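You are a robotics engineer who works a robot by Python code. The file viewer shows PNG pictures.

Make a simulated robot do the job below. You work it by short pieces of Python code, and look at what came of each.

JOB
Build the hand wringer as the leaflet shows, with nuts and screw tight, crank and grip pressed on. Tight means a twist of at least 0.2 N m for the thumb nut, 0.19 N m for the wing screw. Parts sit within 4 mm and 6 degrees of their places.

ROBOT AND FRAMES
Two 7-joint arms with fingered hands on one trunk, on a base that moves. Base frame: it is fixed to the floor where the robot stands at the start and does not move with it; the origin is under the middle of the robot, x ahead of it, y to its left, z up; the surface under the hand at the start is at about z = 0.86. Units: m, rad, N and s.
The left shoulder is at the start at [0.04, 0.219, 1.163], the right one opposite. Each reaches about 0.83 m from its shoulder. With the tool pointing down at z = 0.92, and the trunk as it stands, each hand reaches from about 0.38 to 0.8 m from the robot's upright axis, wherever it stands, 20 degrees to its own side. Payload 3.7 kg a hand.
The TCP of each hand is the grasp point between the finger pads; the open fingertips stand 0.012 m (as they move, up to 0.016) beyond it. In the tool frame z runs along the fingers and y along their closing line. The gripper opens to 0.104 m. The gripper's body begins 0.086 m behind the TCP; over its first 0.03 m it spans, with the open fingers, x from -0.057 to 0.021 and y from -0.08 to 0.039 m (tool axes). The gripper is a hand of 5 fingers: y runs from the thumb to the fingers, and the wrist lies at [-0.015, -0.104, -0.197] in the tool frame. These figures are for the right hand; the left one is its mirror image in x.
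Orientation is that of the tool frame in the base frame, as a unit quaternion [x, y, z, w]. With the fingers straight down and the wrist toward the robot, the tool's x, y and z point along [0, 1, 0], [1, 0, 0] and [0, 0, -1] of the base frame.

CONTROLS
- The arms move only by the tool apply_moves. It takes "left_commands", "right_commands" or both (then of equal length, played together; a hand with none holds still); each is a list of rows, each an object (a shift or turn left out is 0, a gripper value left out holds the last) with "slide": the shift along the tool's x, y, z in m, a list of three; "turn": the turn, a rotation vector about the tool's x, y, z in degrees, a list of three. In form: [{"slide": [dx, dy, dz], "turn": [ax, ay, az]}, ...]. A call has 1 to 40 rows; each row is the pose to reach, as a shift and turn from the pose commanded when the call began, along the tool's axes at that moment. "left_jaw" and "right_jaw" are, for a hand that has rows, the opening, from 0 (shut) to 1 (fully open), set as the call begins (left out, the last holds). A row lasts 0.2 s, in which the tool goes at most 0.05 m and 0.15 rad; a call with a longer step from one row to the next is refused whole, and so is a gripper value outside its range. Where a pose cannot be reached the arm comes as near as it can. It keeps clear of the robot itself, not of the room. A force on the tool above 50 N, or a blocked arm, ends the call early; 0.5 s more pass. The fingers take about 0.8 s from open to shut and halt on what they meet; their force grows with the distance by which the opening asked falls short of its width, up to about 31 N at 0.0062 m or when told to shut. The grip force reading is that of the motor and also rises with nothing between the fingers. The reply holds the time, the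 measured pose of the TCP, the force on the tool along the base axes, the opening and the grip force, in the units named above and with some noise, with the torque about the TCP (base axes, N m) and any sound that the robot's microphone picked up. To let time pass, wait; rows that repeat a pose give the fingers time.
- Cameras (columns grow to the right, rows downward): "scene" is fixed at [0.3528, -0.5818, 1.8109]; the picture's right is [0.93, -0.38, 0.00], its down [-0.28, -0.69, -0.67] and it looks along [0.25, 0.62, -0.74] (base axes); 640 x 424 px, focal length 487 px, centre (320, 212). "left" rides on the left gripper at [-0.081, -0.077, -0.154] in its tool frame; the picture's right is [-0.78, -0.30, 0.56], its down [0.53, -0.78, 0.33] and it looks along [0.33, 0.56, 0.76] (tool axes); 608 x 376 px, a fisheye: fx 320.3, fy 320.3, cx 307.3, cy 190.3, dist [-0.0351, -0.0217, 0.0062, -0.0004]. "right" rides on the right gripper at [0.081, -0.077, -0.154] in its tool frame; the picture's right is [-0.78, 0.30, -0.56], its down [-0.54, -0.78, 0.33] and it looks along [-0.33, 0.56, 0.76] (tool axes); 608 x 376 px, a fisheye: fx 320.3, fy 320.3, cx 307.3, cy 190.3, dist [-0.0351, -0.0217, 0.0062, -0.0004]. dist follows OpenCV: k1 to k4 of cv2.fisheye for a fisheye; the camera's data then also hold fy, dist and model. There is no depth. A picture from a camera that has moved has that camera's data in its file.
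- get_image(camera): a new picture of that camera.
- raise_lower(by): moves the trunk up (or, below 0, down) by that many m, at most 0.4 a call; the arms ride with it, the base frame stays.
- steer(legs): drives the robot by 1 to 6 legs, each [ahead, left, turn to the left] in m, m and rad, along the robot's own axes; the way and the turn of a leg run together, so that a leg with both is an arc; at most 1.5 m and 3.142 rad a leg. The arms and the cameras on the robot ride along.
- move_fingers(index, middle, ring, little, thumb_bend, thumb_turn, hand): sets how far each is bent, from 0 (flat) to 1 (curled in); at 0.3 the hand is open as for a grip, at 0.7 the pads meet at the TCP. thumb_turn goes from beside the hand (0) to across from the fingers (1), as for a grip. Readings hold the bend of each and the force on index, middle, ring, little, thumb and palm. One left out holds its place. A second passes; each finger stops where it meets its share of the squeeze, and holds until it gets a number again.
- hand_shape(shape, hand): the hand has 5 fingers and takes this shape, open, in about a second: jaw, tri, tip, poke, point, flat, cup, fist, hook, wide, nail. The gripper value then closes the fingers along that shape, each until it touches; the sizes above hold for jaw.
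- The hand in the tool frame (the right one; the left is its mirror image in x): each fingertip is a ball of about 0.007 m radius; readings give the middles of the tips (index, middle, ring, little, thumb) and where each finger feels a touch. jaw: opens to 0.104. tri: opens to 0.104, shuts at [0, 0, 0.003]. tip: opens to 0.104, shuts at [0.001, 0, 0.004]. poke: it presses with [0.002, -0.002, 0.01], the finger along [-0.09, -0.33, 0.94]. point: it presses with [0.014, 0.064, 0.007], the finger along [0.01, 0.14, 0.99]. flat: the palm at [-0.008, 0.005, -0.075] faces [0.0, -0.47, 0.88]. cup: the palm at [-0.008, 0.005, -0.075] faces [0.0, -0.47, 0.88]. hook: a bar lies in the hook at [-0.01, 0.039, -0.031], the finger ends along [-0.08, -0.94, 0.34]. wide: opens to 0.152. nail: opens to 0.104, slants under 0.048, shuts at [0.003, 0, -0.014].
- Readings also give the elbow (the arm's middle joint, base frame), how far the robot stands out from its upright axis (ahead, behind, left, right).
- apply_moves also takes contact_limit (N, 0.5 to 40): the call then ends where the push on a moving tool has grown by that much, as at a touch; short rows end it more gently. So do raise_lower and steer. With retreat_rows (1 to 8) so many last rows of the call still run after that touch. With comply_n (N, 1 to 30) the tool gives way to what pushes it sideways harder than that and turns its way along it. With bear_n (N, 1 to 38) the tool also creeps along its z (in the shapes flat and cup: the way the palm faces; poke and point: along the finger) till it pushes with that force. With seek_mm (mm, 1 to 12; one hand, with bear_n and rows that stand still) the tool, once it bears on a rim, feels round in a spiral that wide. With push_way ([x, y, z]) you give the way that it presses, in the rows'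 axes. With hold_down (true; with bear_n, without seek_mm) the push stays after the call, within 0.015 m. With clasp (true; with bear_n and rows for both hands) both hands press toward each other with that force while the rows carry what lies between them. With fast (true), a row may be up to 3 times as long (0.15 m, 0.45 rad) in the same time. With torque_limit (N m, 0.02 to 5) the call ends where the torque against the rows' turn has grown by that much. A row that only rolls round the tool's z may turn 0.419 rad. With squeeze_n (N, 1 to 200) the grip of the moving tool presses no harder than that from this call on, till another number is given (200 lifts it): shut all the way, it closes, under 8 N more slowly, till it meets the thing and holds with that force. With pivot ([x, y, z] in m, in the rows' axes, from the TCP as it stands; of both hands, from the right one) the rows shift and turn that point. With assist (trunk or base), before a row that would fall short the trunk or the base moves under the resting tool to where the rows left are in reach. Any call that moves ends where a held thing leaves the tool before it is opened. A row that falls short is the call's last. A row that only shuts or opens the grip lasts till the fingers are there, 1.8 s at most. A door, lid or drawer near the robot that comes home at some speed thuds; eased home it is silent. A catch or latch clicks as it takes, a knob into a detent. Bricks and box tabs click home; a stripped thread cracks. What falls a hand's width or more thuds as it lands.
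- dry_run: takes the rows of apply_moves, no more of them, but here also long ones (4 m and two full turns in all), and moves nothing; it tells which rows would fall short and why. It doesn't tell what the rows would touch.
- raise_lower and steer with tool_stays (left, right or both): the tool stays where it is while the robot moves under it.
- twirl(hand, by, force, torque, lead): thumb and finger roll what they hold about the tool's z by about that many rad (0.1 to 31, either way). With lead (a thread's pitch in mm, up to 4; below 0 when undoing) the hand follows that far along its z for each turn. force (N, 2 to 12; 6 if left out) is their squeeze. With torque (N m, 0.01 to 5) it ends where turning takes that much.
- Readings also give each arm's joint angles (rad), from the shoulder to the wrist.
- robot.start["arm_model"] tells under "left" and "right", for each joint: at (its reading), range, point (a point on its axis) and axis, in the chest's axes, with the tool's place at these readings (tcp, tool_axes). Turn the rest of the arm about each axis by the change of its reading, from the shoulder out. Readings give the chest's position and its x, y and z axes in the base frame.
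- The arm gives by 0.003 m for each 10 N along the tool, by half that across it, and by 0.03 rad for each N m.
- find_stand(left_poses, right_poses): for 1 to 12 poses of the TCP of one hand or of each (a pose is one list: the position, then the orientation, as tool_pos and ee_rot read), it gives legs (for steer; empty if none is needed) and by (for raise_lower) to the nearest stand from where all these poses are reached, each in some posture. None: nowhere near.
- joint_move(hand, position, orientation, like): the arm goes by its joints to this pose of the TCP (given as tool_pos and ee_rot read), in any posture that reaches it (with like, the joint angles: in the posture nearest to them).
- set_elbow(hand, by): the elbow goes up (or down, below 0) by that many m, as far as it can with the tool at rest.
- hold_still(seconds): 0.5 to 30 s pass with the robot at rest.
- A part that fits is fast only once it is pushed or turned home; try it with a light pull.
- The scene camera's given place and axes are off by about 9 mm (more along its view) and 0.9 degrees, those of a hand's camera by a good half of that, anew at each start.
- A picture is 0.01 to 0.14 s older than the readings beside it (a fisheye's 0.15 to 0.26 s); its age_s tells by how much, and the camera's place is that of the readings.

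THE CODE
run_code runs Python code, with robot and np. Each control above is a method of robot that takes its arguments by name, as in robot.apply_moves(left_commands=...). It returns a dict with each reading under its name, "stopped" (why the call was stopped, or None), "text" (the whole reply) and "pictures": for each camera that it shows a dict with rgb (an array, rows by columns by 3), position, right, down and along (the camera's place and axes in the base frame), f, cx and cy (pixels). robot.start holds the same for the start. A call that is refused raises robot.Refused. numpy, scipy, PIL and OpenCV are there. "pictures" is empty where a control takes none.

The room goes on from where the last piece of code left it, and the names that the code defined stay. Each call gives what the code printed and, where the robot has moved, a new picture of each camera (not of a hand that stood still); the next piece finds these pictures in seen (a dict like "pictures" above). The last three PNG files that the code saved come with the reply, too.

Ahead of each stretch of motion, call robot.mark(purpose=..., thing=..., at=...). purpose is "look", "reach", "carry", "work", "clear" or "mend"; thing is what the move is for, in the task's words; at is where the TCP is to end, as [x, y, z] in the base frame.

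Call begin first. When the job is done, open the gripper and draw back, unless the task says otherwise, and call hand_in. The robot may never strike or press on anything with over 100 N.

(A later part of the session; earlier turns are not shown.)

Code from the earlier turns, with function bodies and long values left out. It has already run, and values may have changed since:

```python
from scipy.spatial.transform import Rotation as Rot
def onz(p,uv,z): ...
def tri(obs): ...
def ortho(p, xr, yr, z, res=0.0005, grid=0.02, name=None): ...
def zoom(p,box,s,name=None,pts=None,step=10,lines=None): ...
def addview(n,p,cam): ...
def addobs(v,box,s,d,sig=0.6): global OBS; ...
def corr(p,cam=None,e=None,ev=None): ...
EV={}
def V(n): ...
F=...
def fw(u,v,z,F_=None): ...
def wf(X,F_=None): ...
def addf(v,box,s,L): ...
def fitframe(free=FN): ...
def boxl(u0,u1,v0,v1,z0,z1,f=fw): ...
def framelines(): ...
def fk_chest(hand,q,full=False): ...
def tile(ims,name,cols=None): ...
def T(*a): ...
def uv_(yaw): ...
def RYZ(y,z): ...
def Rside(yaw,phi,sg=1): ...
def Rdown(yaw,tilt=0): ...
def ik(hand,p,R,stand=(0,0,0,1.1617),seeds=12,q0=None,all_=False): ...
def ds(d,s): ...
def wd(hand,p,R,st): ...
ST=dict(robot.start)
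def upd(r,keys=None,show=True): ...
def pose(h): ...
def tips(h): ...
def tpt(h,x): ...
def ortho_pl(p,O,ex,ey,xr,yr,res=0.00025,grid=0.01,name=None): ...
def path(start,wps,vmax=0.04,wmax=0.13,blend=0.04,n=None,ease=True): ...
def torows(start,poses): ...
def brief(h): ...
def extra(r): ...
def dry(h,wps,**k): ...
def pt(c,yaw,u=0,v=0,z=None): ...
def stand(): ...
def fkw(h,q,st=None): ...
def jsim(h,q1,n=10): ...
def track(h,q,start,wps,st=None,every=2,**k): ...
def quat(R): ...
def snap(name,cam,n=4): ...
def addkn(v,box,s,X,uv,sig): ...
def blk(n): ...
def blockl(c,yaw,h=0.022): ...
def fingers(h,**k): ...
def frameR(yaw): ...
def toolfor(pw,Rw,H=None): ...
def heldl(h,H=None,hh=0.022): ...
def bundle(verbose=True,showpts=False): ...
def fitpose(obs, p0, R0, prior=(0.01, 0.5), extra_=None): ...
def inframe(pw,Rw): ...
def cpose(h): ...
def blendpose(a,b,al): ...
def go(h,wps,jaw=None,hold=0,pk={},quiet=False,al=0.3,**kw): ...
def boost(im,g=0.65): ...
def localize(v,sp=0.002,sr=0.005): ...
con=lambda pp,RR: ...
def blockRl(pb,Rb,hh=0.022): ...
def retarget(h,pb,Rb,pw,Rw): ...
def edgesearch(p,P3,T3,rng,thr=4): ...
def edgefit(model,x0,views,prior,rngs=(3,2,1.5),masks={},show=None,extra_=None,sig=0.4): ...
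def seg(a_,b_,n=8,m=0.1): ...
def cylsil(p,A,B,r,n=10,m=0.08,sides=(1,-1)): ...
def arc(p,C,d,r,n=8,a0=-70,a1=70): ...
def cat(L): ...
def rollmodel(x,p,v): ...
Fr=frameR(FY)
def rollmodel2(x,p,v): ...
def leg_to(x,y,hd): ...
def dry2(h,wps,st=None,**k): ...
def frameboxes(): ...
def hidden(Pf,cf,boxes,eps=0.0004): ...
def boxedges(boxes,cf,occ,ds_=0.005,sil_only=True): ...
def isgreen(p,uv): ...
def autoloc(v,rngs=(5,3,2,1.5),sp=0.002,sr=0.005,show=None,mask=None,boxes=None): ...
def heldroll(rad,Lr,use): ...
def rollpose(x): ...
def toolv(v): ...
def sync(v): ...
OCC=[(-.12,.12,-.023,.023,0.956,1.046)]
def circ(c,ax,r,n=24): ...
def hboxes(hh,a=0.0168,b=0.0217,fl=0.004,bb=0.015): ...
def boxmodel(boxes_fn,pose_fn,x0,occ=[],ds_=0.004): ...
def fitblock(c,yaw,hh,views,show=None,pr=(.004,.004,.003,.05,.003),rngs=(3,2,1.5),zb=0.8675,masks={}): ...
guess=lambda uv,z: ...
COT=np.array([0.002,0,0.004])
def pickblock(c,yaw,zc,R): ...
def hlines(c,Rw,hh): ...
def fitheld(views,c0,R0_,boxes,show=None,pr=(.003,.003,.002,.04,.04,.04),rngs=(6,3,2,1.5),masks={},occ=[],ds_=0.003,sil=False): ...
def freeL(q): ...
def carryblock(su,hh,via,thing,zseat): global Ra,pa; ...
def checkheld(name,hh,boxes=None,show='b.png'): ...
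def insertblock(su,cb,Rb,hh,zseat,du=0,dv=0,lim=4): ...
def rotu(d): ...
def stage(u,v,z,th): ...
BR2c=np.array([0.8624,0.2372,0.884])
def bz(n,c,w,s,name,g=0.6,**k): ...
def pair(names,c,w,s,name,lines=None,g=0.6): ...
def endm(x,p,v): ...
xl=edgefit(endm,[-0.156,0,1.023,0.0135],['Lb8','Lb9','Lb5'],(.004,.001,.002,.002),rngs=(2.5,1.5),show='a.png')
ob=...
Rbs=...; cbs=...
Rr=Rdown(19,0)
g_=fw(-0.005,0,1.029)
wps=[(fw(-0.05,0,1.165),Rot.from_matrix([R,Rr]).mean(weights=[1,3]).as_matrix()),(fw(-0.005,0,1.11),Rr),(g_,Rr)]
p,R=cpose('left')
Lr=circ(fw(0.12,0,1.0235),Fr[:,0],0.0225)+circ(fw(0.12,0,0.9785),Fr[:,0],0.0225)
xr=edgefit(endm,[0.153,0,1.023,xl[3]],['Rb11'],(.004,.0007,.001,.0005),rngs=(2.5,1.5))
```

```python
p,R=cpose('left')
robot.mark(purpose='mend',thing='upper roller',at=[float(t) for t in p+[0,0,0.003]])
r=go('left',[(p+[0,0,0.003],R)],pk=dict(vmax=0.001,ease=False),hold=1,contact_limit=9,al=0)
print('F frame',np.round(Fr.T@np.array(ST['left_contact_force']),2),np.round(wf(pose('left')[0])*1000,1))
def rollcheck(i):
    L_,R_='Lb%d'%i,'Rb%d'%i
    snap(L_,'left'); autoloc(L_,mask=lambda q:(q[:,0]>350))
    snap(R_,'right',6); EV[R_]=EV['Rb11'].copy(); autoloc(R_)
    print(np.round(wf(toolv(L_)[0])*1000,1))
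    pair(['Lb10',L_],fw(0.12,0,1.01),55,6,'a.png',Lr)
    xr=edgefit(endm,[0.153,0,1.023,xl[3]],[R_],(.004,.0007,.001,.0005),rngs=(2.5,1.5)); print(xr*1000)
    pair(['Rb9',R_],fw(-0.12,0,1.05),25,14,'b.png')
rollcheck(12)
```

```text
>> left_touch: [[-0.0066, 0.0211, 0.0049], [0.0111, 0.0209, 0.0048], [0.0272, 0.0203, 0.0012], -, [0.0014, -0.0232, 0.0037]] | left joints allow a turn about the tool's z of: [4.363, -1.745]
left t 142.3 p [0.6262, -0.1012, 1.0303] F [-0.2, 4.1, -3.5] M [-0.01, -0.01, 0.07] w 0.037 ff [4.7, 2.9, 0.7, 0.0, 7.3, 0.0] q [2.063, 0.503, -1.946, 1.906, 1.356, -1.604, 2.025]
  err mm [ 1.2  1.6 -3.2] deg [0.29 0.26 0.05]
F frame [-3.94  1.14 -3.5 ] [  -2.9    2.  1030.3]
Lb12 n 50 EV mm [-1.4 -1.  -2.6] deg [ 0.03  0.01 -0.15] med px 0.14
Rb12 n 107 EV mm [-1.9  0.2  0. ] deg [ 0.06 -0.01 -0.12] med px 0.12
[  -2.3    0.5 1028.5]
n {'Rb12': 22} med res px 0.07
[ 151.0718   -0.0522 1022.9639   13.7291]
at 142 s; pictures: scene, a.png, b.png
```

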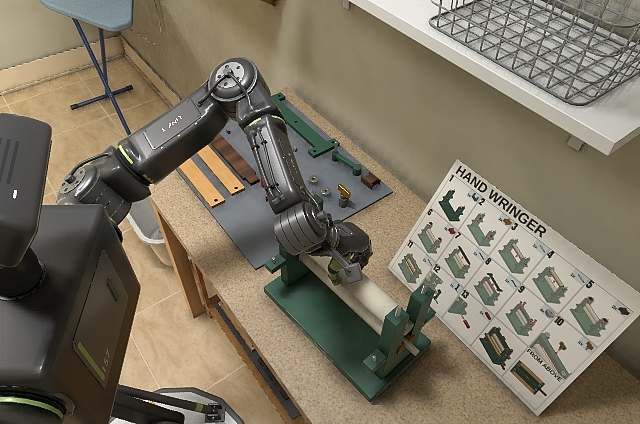

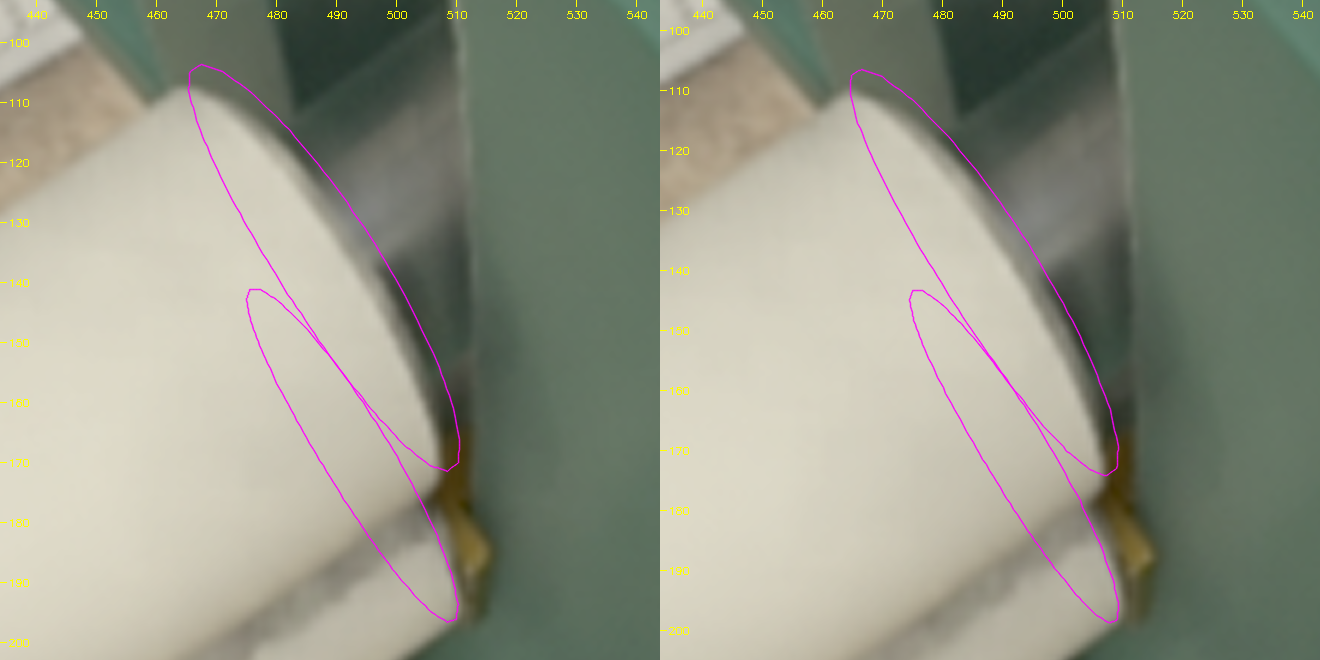

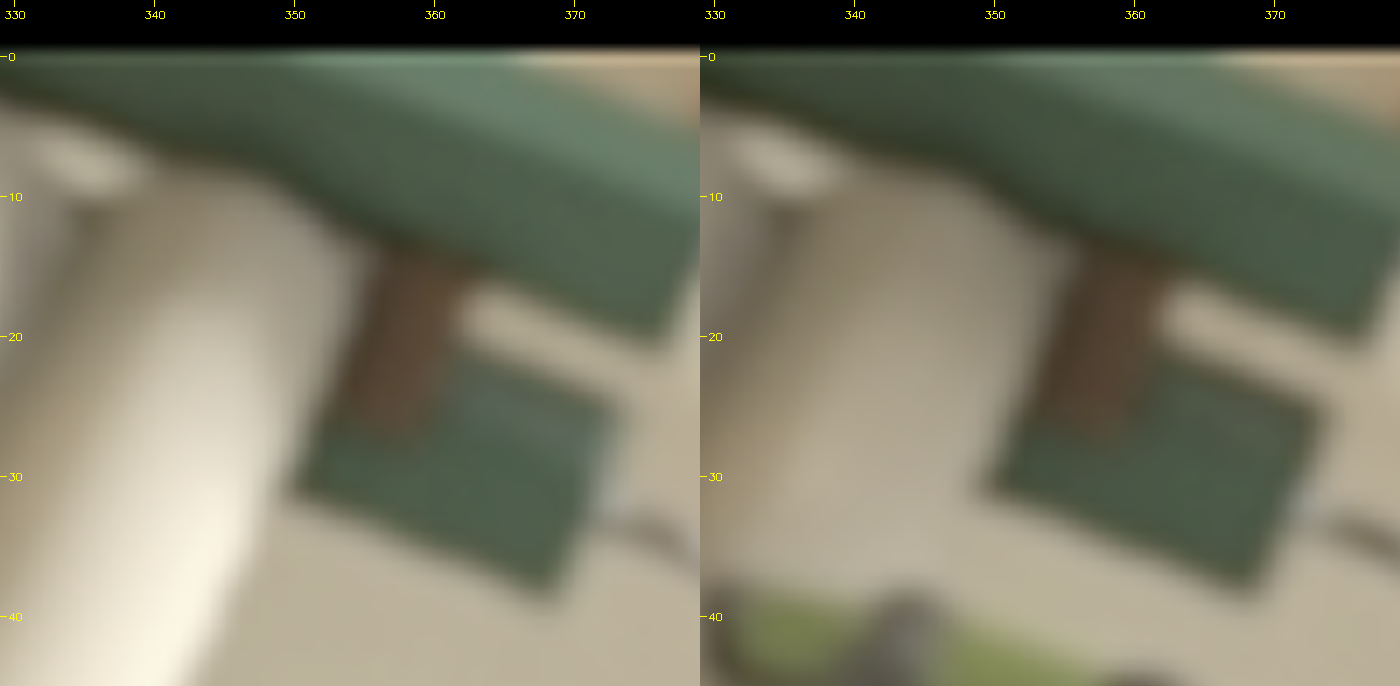

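```python
p,R=cpose('left')
robot.mark(purpose='mend',thing='upper roller',at=[float(t) for t in p+[0,0,0.003]])
r=go('left',[(p+[0,0,0.003]+0.001*Fr[:,0],R)],jaw=0.0,pk=dict(vmax=0.001,ease=False),hold=1,squeeze_n=20,al=0)
print('F frame',np.round(Fr.T@np.array(ST['left_contact_force']),2),np.round(wf(pose('left')[0])*1000,1))
rollcheck(13)
```

```text
>> left_touch: [[-0.0068, 0.0221, 0.005], [0.0112, 0.0216, 0.0068], [0.0268, 0.0213, 0.0016], -, [0.0009, -0.0223, 0.0042]] | left joints allow a turn about the tool's z of: [4.363, -1.745]
left t 143.4 p [0.6263, -0.1043, 1.0319] F [1.4, 2.4, -7.9] M [-0.02, 0.01, -0.05] w 0.0328 ff [10.1, 6.6, 2.4, 0.0, 17.2, 0.0] q [2.065, 0.497, -1.941, 1.901, 1.36, -1.606, 2.023]
  err mm [ 1.  -0.6 -4.6] deg [ 0.31  0.1  -0.2 ]
F frame [-1.81  2.1  -7.9 ] [   0.     1.1 1031.9]
Lb13 n 49 EV mm [-1.8  0.8 -1.6] deg [ 0.16  0.01 -0.05] med px 0.14
Rb13 n 111 EV mm [-3.2  0.7  0.7] deg [ 0.03  0.02 -0.15] med px 0.12
[  -0.4    0.  1029.9]
n {'Rb13': 21} med res px 0.08
[ 153.7226   -0.0185 1022.7871   13.6795]
at 143 s; pictures: scene, left, a.png, b.png
```

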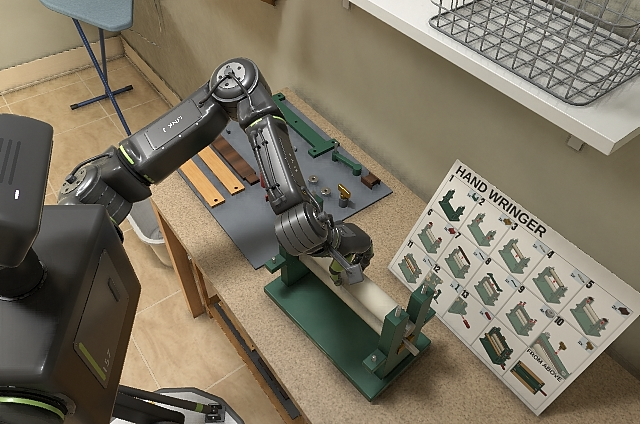

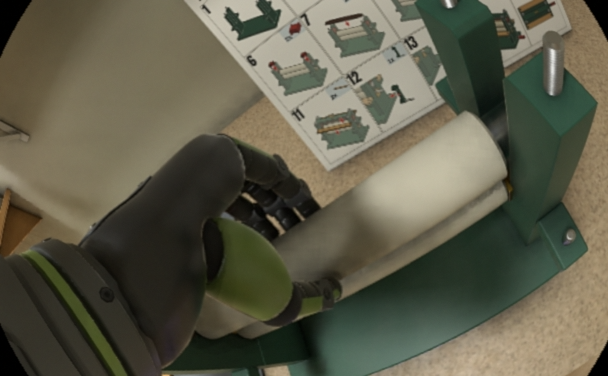

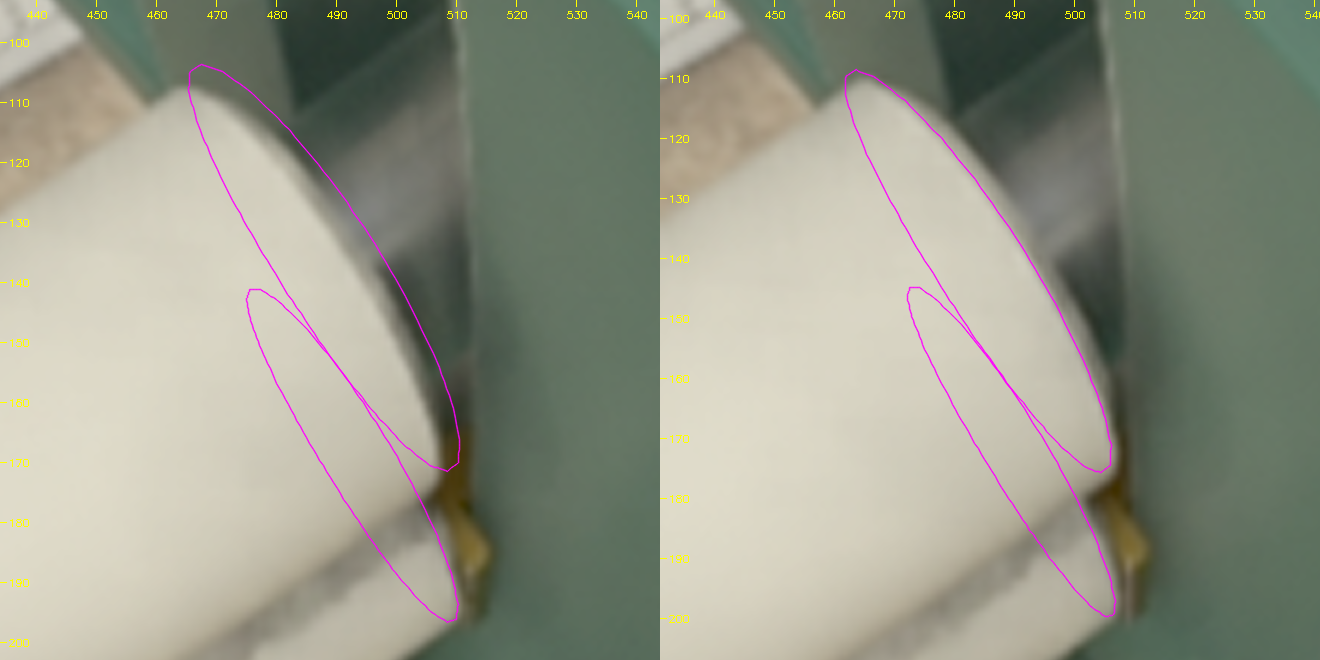

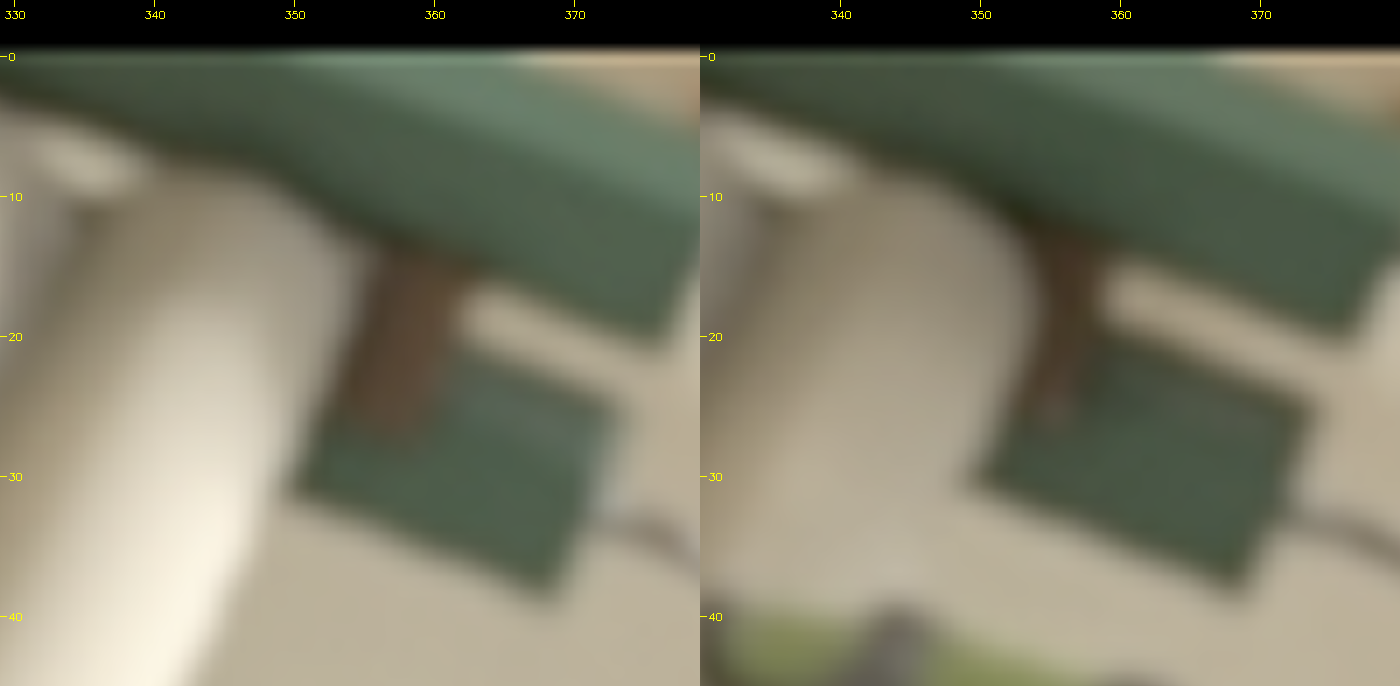

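```python
p,R=cpose('left')
robot.mark(purpose='mend',thing='upper roller',at=[float(t) for t in p-[0,0,0.006]])
r=go('left',[(p-[0,0,0.006]-0.0008*Fr[:,0],R)],pk=dict(vmax=0.003,ease=False),al=0)
p,R=cpose('left')
R2=Rdown(15,0); hov=BR2c+[0,0,0.055]-R2@COT
robot.mark(purpose='clear',thing='upper roller',at=[float(t) for t in p+[0,0,0.06]])
r=go('left',[(p,R)],jaw=0.62,squeeze_n=200,al=0,quiet=True)
wps=[(p+[0,0,0.135],R),(np.array([0.70,0.08,1.165]),R2),(hov+[0,0,0.06],R2),(hov,R2)]
print(dry2('left',wps+[(hov-[0,0,0.058],R2)],blend=0.05))
robot.mark(purpose='reach',thing='second brown block',at=[float(t) for t in hov-[0,0,0.057]])
r=go('left',wps,pk=dict(blend=0.05,vmax=0.045),hold=1)
```

```text
>> left_touch: [[-0.0066, 0.022, 0.0052], [0.0112, 0.022, 0.0064], [0.0273, 0.0194, 0.002], -, [0.0004, -0.023, 0.0039]] | left joints allow a turn about the tool's z of: [4.363, -1.745]
left t 144.2 p [0.6248, -0.1046, 1.0309] F [2.1, 0.2, 2.7] M [0.06, 0.0, -0.07] w 0.0325 ff [11.2, 7.5, 2.9, 0.0, 19.4, 0.1] q [2.061, 0.501, -1.941, 1.906, 1.347, -1.602, 2.026]
  err mm [-1.2 -1.1  5. ] deg [-0.36 -0.31 -0.07]
  >> left_mean force: [0.88, 0.07, 0.91] | right_mean force: [0.09, -0.23, 0.16] | left joints allow a turn about the tool's z of: [4.363, -1.745]
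every row is in reach
  >> left joints allow a turn about the tool's z of: [1.047, -1.222]
left t 149.6 p [0.8621, 0.238, 0.941] F [0.6, 0.2, 0.0] M [0.02, 0.01, -0.04] w 0.0645 ff [0.0, 0.1, 0.1, 0.1, 0.0, 0.0] q [1.794, 1.054, -2.04, 1.141, 1.297, -0.901, 0.883]
  err mm [-0.8  2.7 -2. ] deg [0.03 0.41 0.44]
at 150 s; pictures: scene, left
```

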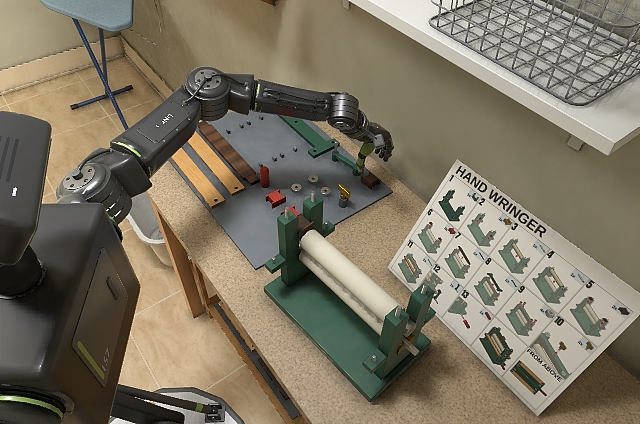

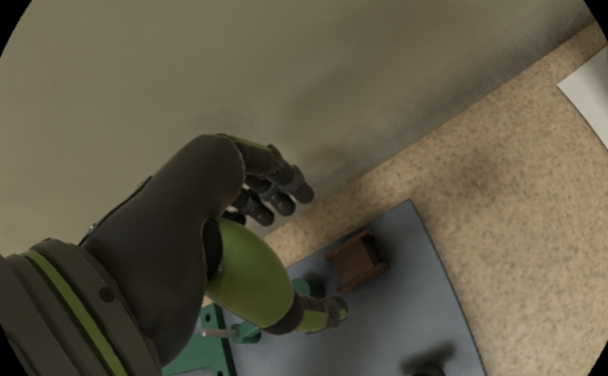

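```python
snap('Lc1','left'); snap('Sc1','scene',6); EV['Sc1']=EV['S14'].copy(); snap('Rc1','right',6); EV['Rc1']=EV['Rb11'].copy(); autoloc('Rc1')
xr=edgefit(endm,[0.153,0,1.023,xl[3]],['Rc1'],(.004,.0007,.001,.0005),rngs=(2.5,1.5)); print(xr*1000)
xb=fitblock(BR2c,-75,0.016,['Lc1'],show='a.png',pr=(.005,.005,.002,.08,.0005),rngs=(6,4,2,1.5))
occ_=[(b_[0]+F['uc'],b_[1]+F['uc'],b_[2],b_[3],b_[4]-1.053,b_[5]-1.053) for b_ in frameboxes()+OCC]
cbs,Rbs=fitheld(['Sc1','Rc1'],fw(-F['uc'],0,1.053),Fr,hboxes(0.016),'b.png',pr=(.001,.001,.003,.06,.04,.02),rngs=(1.5,1),occ=occ_); inframe(cbs,Rbs)
print(wf(pose('left')[0]))
```

```text
Rc1 n 120 EV mm [-1.7 -0.2  0.5] deg [ 0.14 -0.1  -0.1 ] med px 0.12
n {'Rc1': 23} med res px 0.07
[ 156.3855    0.0197 1022.9386   13.8209]
n {'Lc1': 46} med res px 0.21
[864.1 239.9 882.8] yaw -73.2 h 16.0
n {'Sc1': 36, 'Rc1': 25} med res px 0.17
  in frame mm [-139.8    0.4 1054.2] rot u,v,z deg [-3.   1.7  0.3]
[-0.2469  0.3354  0.941 ]
at 150 s; pictures: a.png, b.png
```

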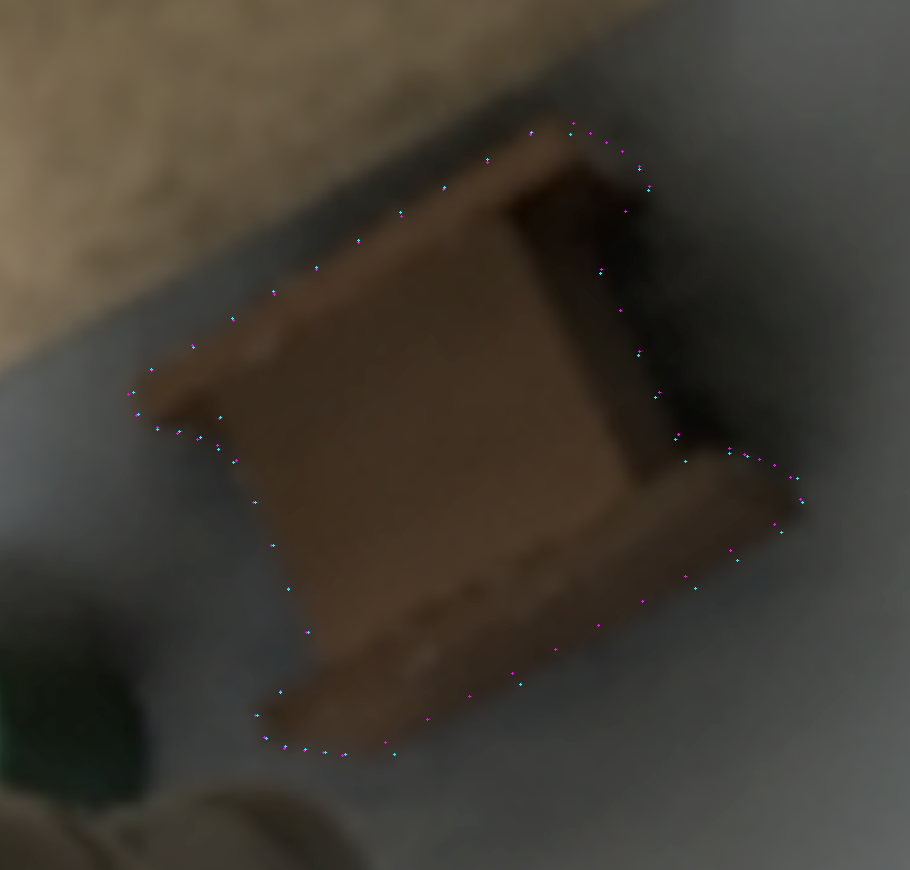

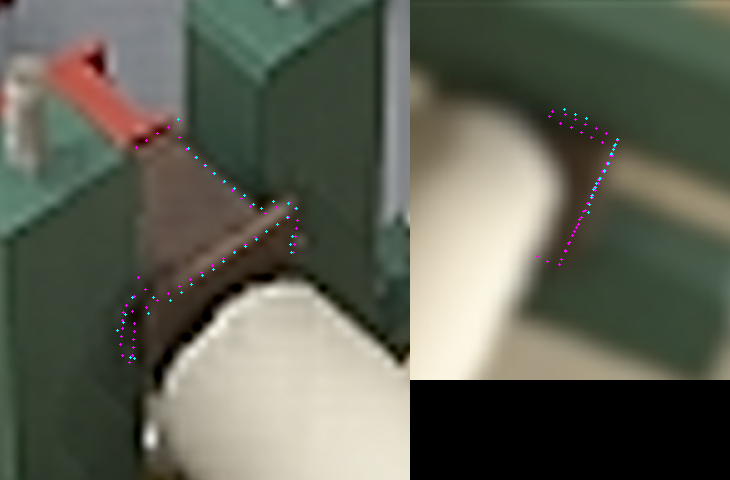

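```python
pair(['Rb9','Rb13','Rc1'],fw(0.153,0,1.0),28,8,'a.png',circ(fw(0.1536,0,1.023),Fr[:,0],0.0136))
Lr=circ(fw(-0.12,0,1.023),Fr[:,0],0.0225)+circ(fw(0.12,0,1.023),Fr[:,0],0.0225)+circ(fw(-0.12,0,0.978),Fr[:,0],0.0225)+circ(fw(0.12,0,0.978),Fr[:,0],0.0225)
pair(['S20','Sc1'],fw(-0.12,0,1.02),25,14,'b.png',Lr)
pair(['S20','Sc1'],fw(0.14,0,1.01),25,14,'c.png',None)
```

```text
at 150 s; pictures: a.png, b.png, c.png
```

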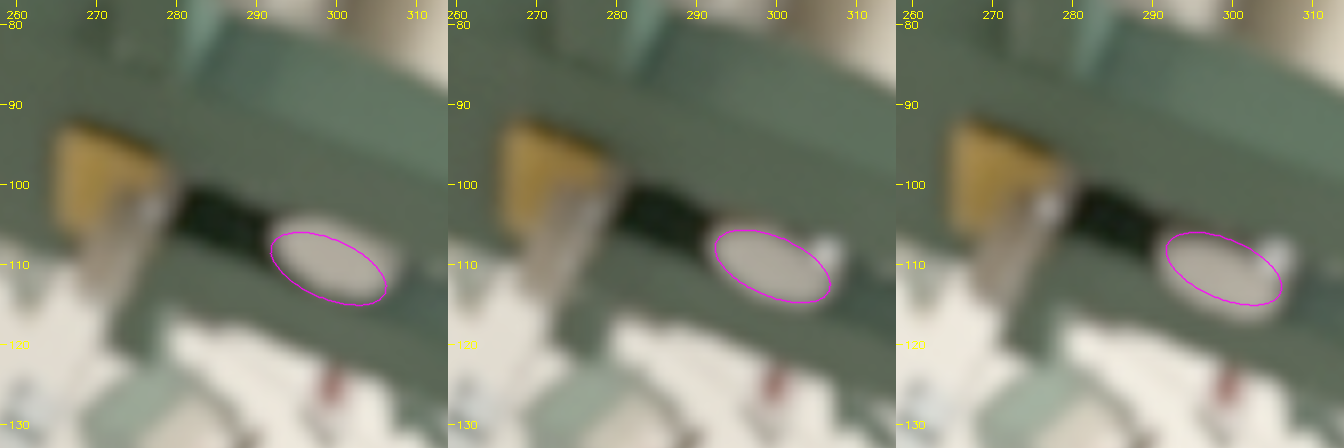

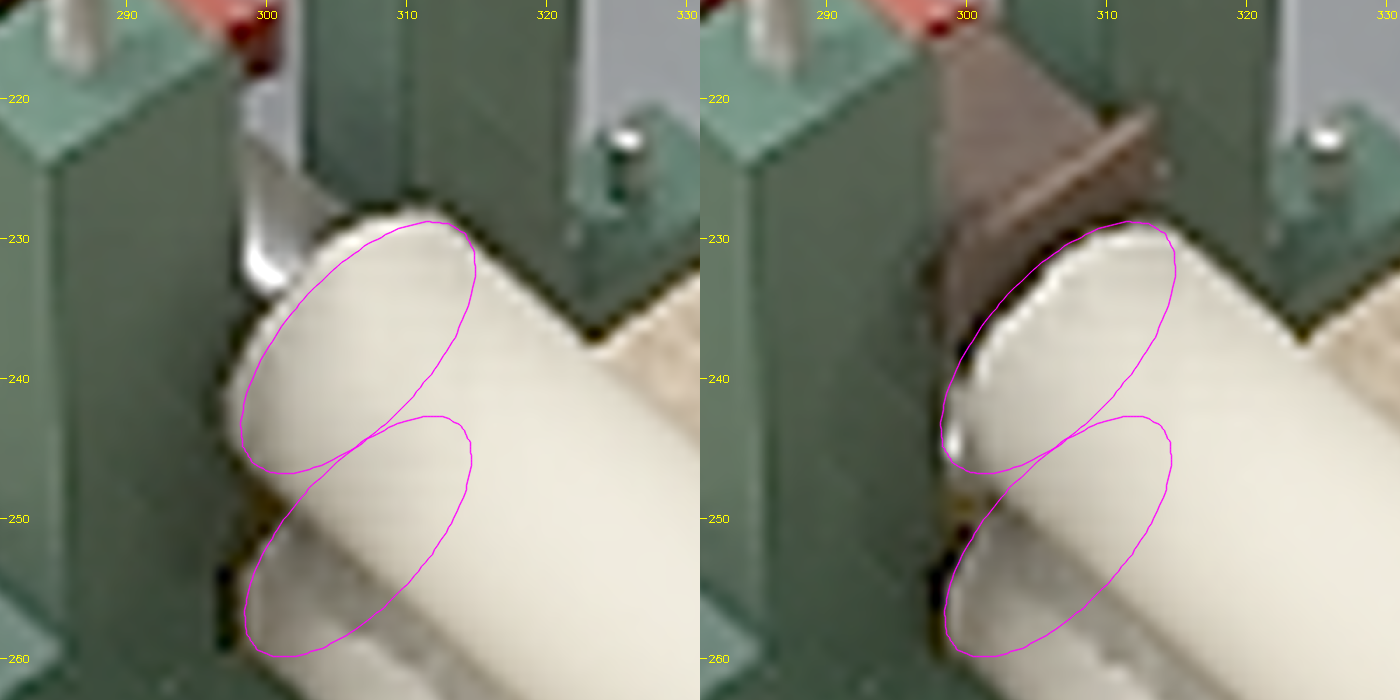

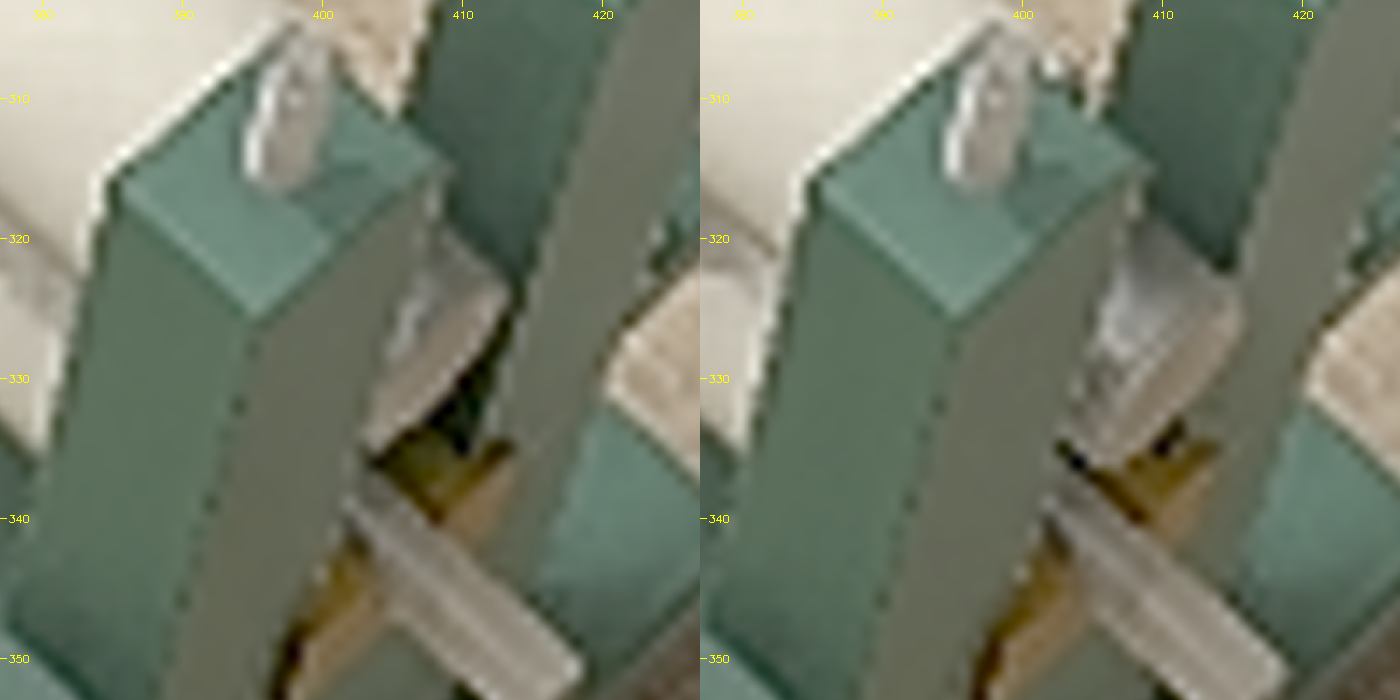

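```python
def meanpose(h,n=6):
    P=[];Q=[]
    for i in range(n):
        r=robot.get_image(camera=h); 
        P.append(r[h+'_tool_pos']); Q.append(r[h+'_ee_rot'])
    return np.mean(P,0),Rot.from_quat(Q).mean().as_matrix()
pv,Rv=toolv('Lc1'); print(pv,pose('left')[0],cpose('left')[0])
R2=Rdown(16.8,0); g_=np.array([xb[0],xb[1],xb[2]+0.0012])-R2@np.array([0.002,0,0])
pt_,Rt_=retarget('left',pv,Rv,g_,R2)
pt_=0.5*(pt_+g_); print(pt_,g_)
robot.mark(purpose='reach',thing='second brown block',at=[float(t) for t in g_])
r=go('left',[(pt_,Rt_)],jaw=0.44,pk=dict(vmax=0.016),al=0)
snap('Lc2','left'); pv,Rv=toolv('Lc2')
xb2=fitblock(xb[:3],-73.2,0.016,['Lc2'],show='a.png',pr=(.002,.002,.002,.03,.0005),rngs=(3,2,1.5),masks={'Lc2':freeL})
print('block in tool',np.round(Rv.T@(xb2[:3]-pv)*1000,1),ST['left_fingertips'])
```

```text
[0.862  0.2374 0.9416] [0.8621 0.238  0.941 ] [0.8627 0.2361 0.9424]
[0.865  0.2374 0.8844] [0.8647 0.238  0.884 ]
  >> left joints allow a turn about the tool's z of: [1.047, -1.047]
left t 151.3 p [0.864, 0.2389, 0.8815] F [0.2, -0.1, -0.4] M [0.04, 0.01, 0.02] w 0.0453 ff [0.1, 0.0, 0.0, 0.1, 0.0, 0.0] q [1.653, 1.021, -2.039, 1.094, 1.243, -0.789, 0.972]
  err mm [-1.   1.5 -2.9] deg [ 0.15  0.35 -0.2 ]
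n {'Lc2': 18} med res px 0.14
[862.8 239.5 884.8] yaw -73.0 h 17.3
block in tool [ 1.1 -0.  -2.9] [[-0.0057, 0.0299, 0.0036], [0.0105, 0.0296, 0.0041], [0.0269, 0.0304, 0.0011], [0.0422, 0.0312, -0.0119], [-0.0004, -0.0292, 0.0028]]
at 151 s; pictures: scene, left, a.png
```

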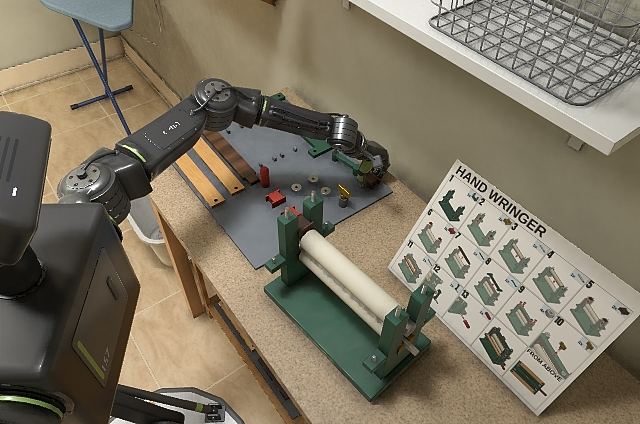

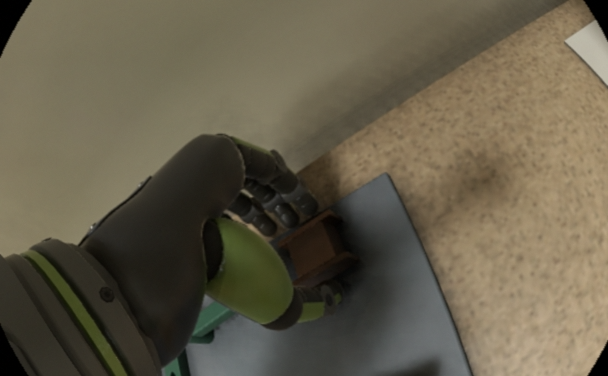

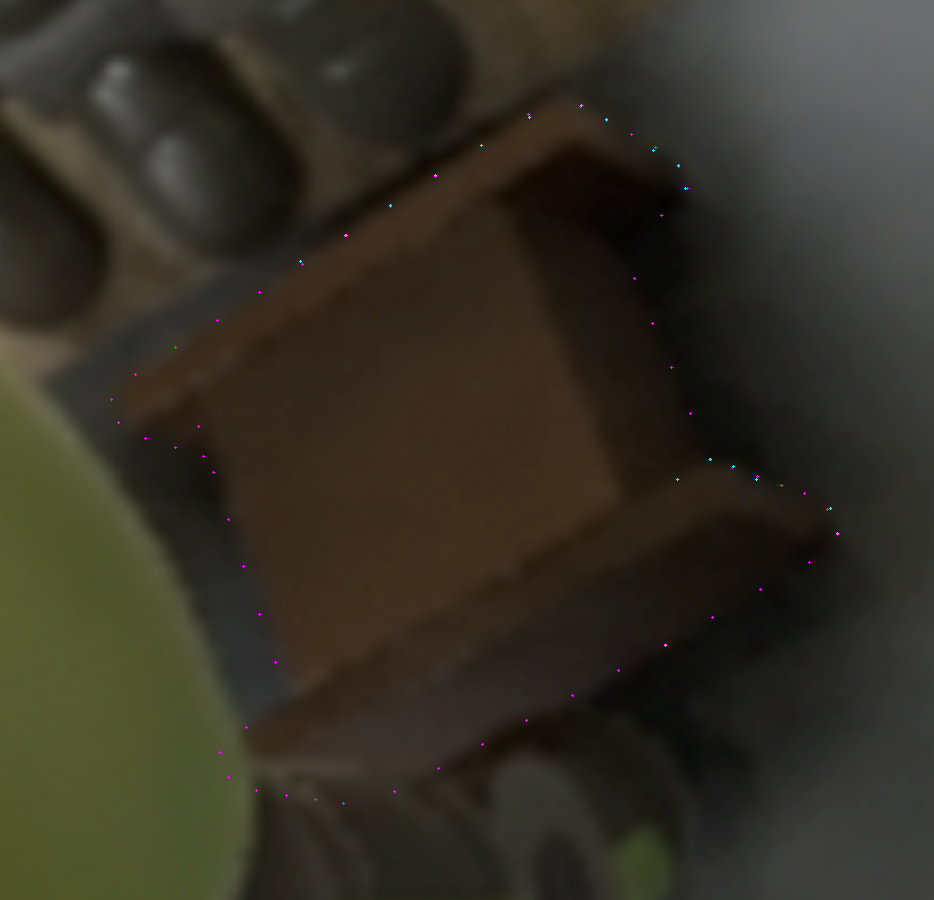

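```python
p,R=cpose('left')
r=go('left',[(p+[0,0,0.0025],R)],al=0)
if ST['left_tool_pos'][2]<0.8855:
    fingers('left',index=0.615,middle=0.615,ring=0.42,little=0.42,thumb_bend=0.645)
snap('Lc3','left'); pv,Rv=toolv('Lc3')
cb,Rb=fitheld(['Lc3'],xb2[:3]-[0,0,0.001],frameR(-73),hboxes(0.016),'a.png',masks={'Lc3':freeL},pr=(.002,.002,.0015,.03,.03,.03),rngs=(3,2,1.5))
print('block in tool',np.round(Rv.T@(cb-pv)*1000,1),np.round(Rv.T@Rb,3))
```

```text
>> left joints allow a turn about the tool's z of: [1.047, -1.047]
left t 151.8 p [0.8641, 0.239, 0.8847] F [-0.5, 0.6, 0.0] M [0.01, 0.0, -0.03] w 0.0453 ff [0.1, 0.0, 0.0, 0.0, 0.1, 0.0] q [1.658, 1.023, -2.037, 1.098, 1.243, -0.792, 0.97]
  err mm [-0.9  1.6 -2.2] deg [ 0.15  0.35 -0.2 ]
  >> left_mean force: [0.2, -0.28, 0.82] | left_touch: [[-0.0062, 0.016, 0.0045], [0.0109, 0.0147, 0.0042], -, -, [-0.001, -0.0178, 0.0047]] | right_mean force: [-0.02, 0.16, 0.32]
tips [[-0.0062, 0.0206, 0.0041], [0.0122, 0.0193, 0.0037], [0.0264, 0.044, 0.0004], [0.042, 0.0403, -0.0121], [-0.0022, -0.0231, 0.0049]] bend [0.59, 0.61, 0.42, 0.46, 0.63, 1.0] w 0.0279 ff [10.2, 7.3, 0.0, 0.1, 17.0, 0.1] F [0.9, 0.2, 1.3]
n {'Lc3': 29} med res px 0.22
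block in tool [ 1.6 -1.2  1.9] [[-0.077 -0.997  0.026]
 [-0.997  0.076 -0.013]
 [ 0.011 -0.026 -1.   ]]
at 153 s; pictures: scene, left, a.png
```

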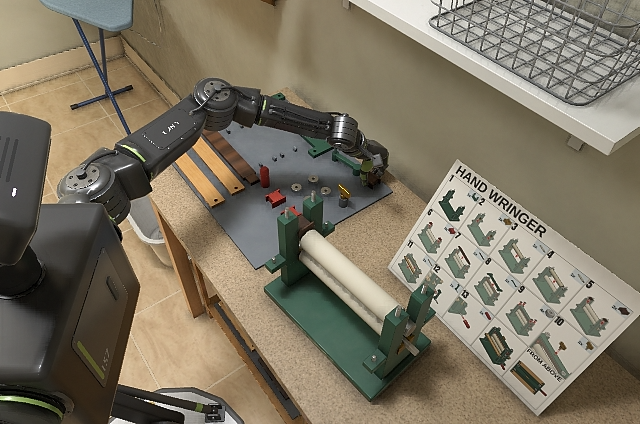

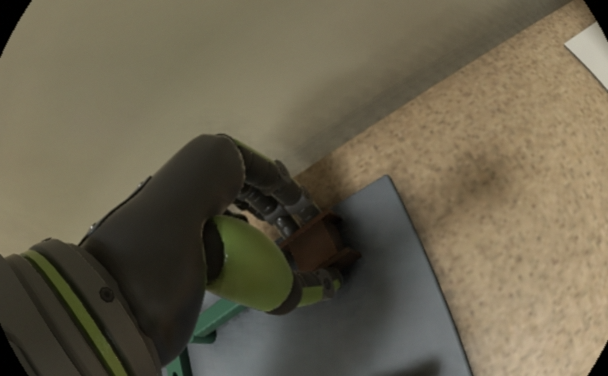

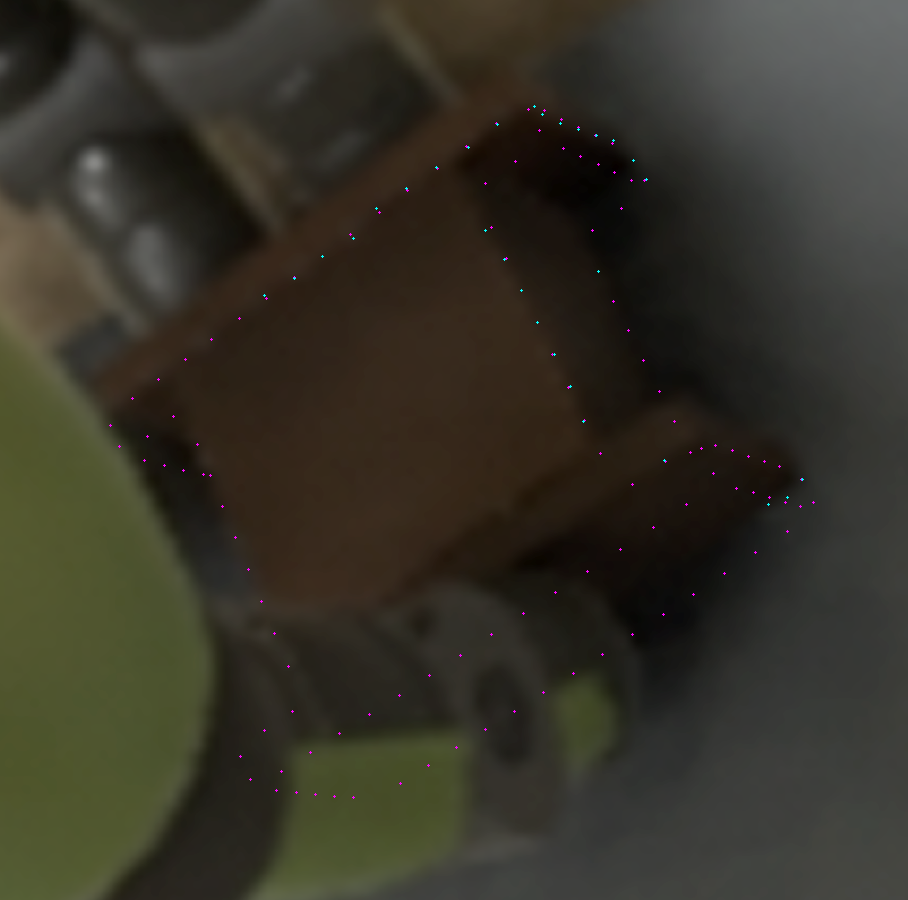

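```python
snap('Lc3','left',10)
vv=dict(V('Lc3')); vv['rgb']=np.clip(boost(vv['rgb'],0.6).astype(float)*1.9-40,0,255).astype(np.uint8)
zoom(vv,(270,200,370,290),11,'a.png',step=5)
```

```text
at 153 s; pictures: a.png
```

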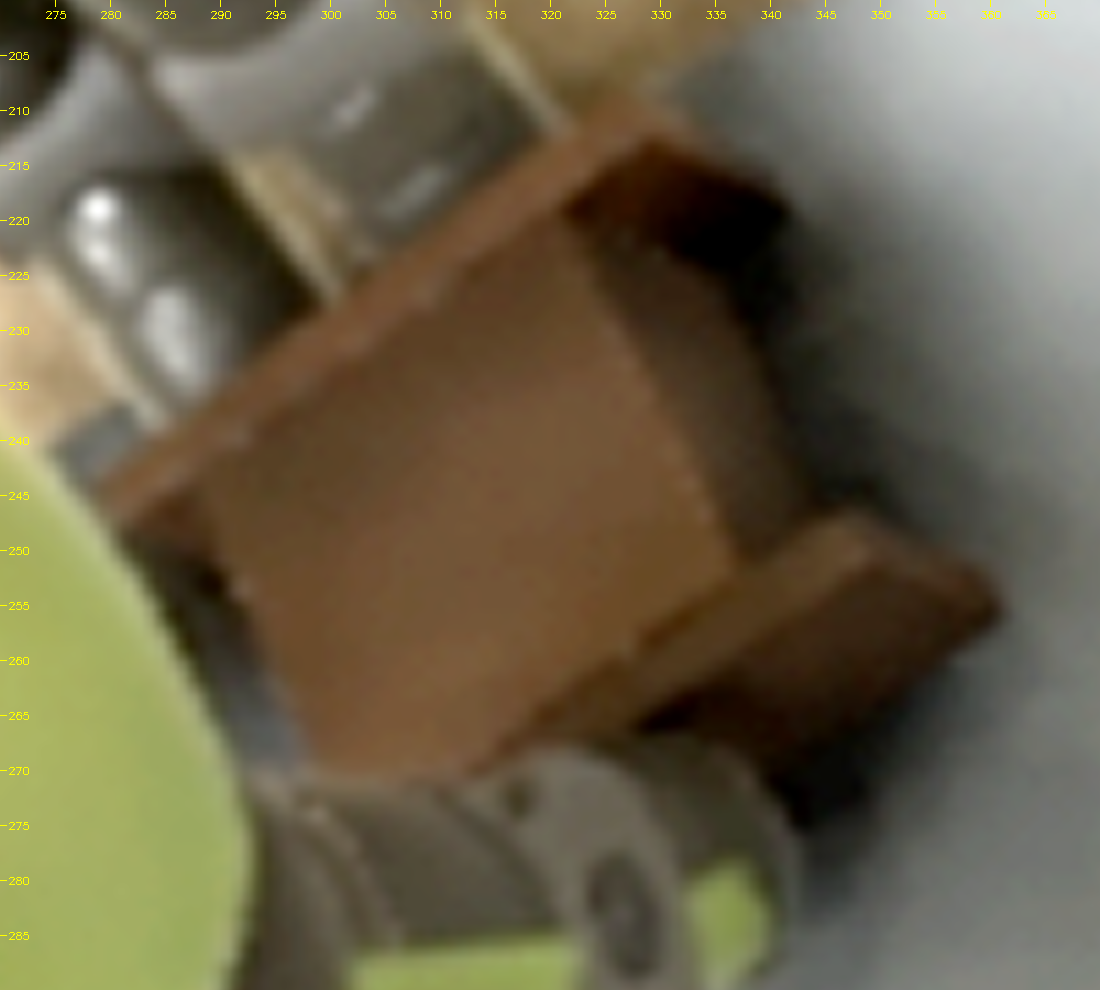

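```python
pv,Rv=toolv('Lc3')
R0b=Rv@np.array([[0,1,0],[1,0,0],[0,0,-1.]])
ob=[('Lc3',(270,200),11,np.array(l)/1000,uv) for l,uv in [((16.8,-21.7,0),(625,88)),((12.8,-21.7,0),(648,142)),((12.8,-15,0),(562,212)),((-12.8,-15,0),(738,560)),((-12.8,-21.7,0),(838,508)),((-16.8,-21.7,0),(865,565)),((-16.8,-21.7,-16),(1008,612)),((16.8,21.7,0),(88,488)),((12.8,15,0),(192,488))]]
cb,Rb=fitpose(ob,pv+Rv@np.array([0.001,-0.001,0.0]),R0b,prior=(0.003,0.06),extra_=lambda c,R:(c[2]-0.8838)/0.001)
print('block in tool',np.round(Rv.T@(cb-pv)*1000,1),np.round(Rv.T@Rb,3))
cb,Rb=fitheld(['Lc3'],cb,Rb,hboxes(0.016),'a.png',masks={'Lc3':freeL},pr=(.001,.001,.001,.03,.03,.03),rngs=(1.5,1))
print('block in tool',np.round(Rv.T@(cb-pv)*1000,1),np.round(Rv.T@Rb,3),cb)
HELD=dict(p=Rv.T@(cb-pv),R=Rv.T@Rb)
p,R=cpose('left'); pa,Ra=toolfor(fw(F['uc'],0,F['zt']+0.007+0.016),Fr)
Rm=Rot.from_matrix([R,Ra]).mean(weights=[1,1]).as_matrix()
wps=[(p+[0,0,0.09],R),(np.array([0.76,0.10,1.15]),Rm),(fw(0.0,0.02,1.17),Ra),(pa+[0,0,0.045],Ra),(pa,Ra)]
print(dry2('left',wps+[(pa-[0,0,0.06],Ra)],blend=0.04,vmax=0.045))
```

```text
res [ 0.  -0.6  0.5 -0.7  0.1 -0.9  0.1  1.5 -0.2 -0.4  0.2  0.2 -0.6  0.4  0.3  0.7 -0.4  0.1]
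block in tool [2.2 2.2 1.9] [[ 0.081  0.996  0.023]
 [ 0.997 -0.081  0.015]
 [ 0.017  0.022 -1.   ]]
n {'Lc3': 34} med res px 0.26
block in tool [2.1 2.4 2.2] [[ 0.087  0.996  0.031]
 [ 0.996 -0.087 -0.005]
 [-0.002  0.032 -0.999]] [0.8663 0.241  0.8834]
every row is in reach
at 153 s; pictures: scene, a.png
```

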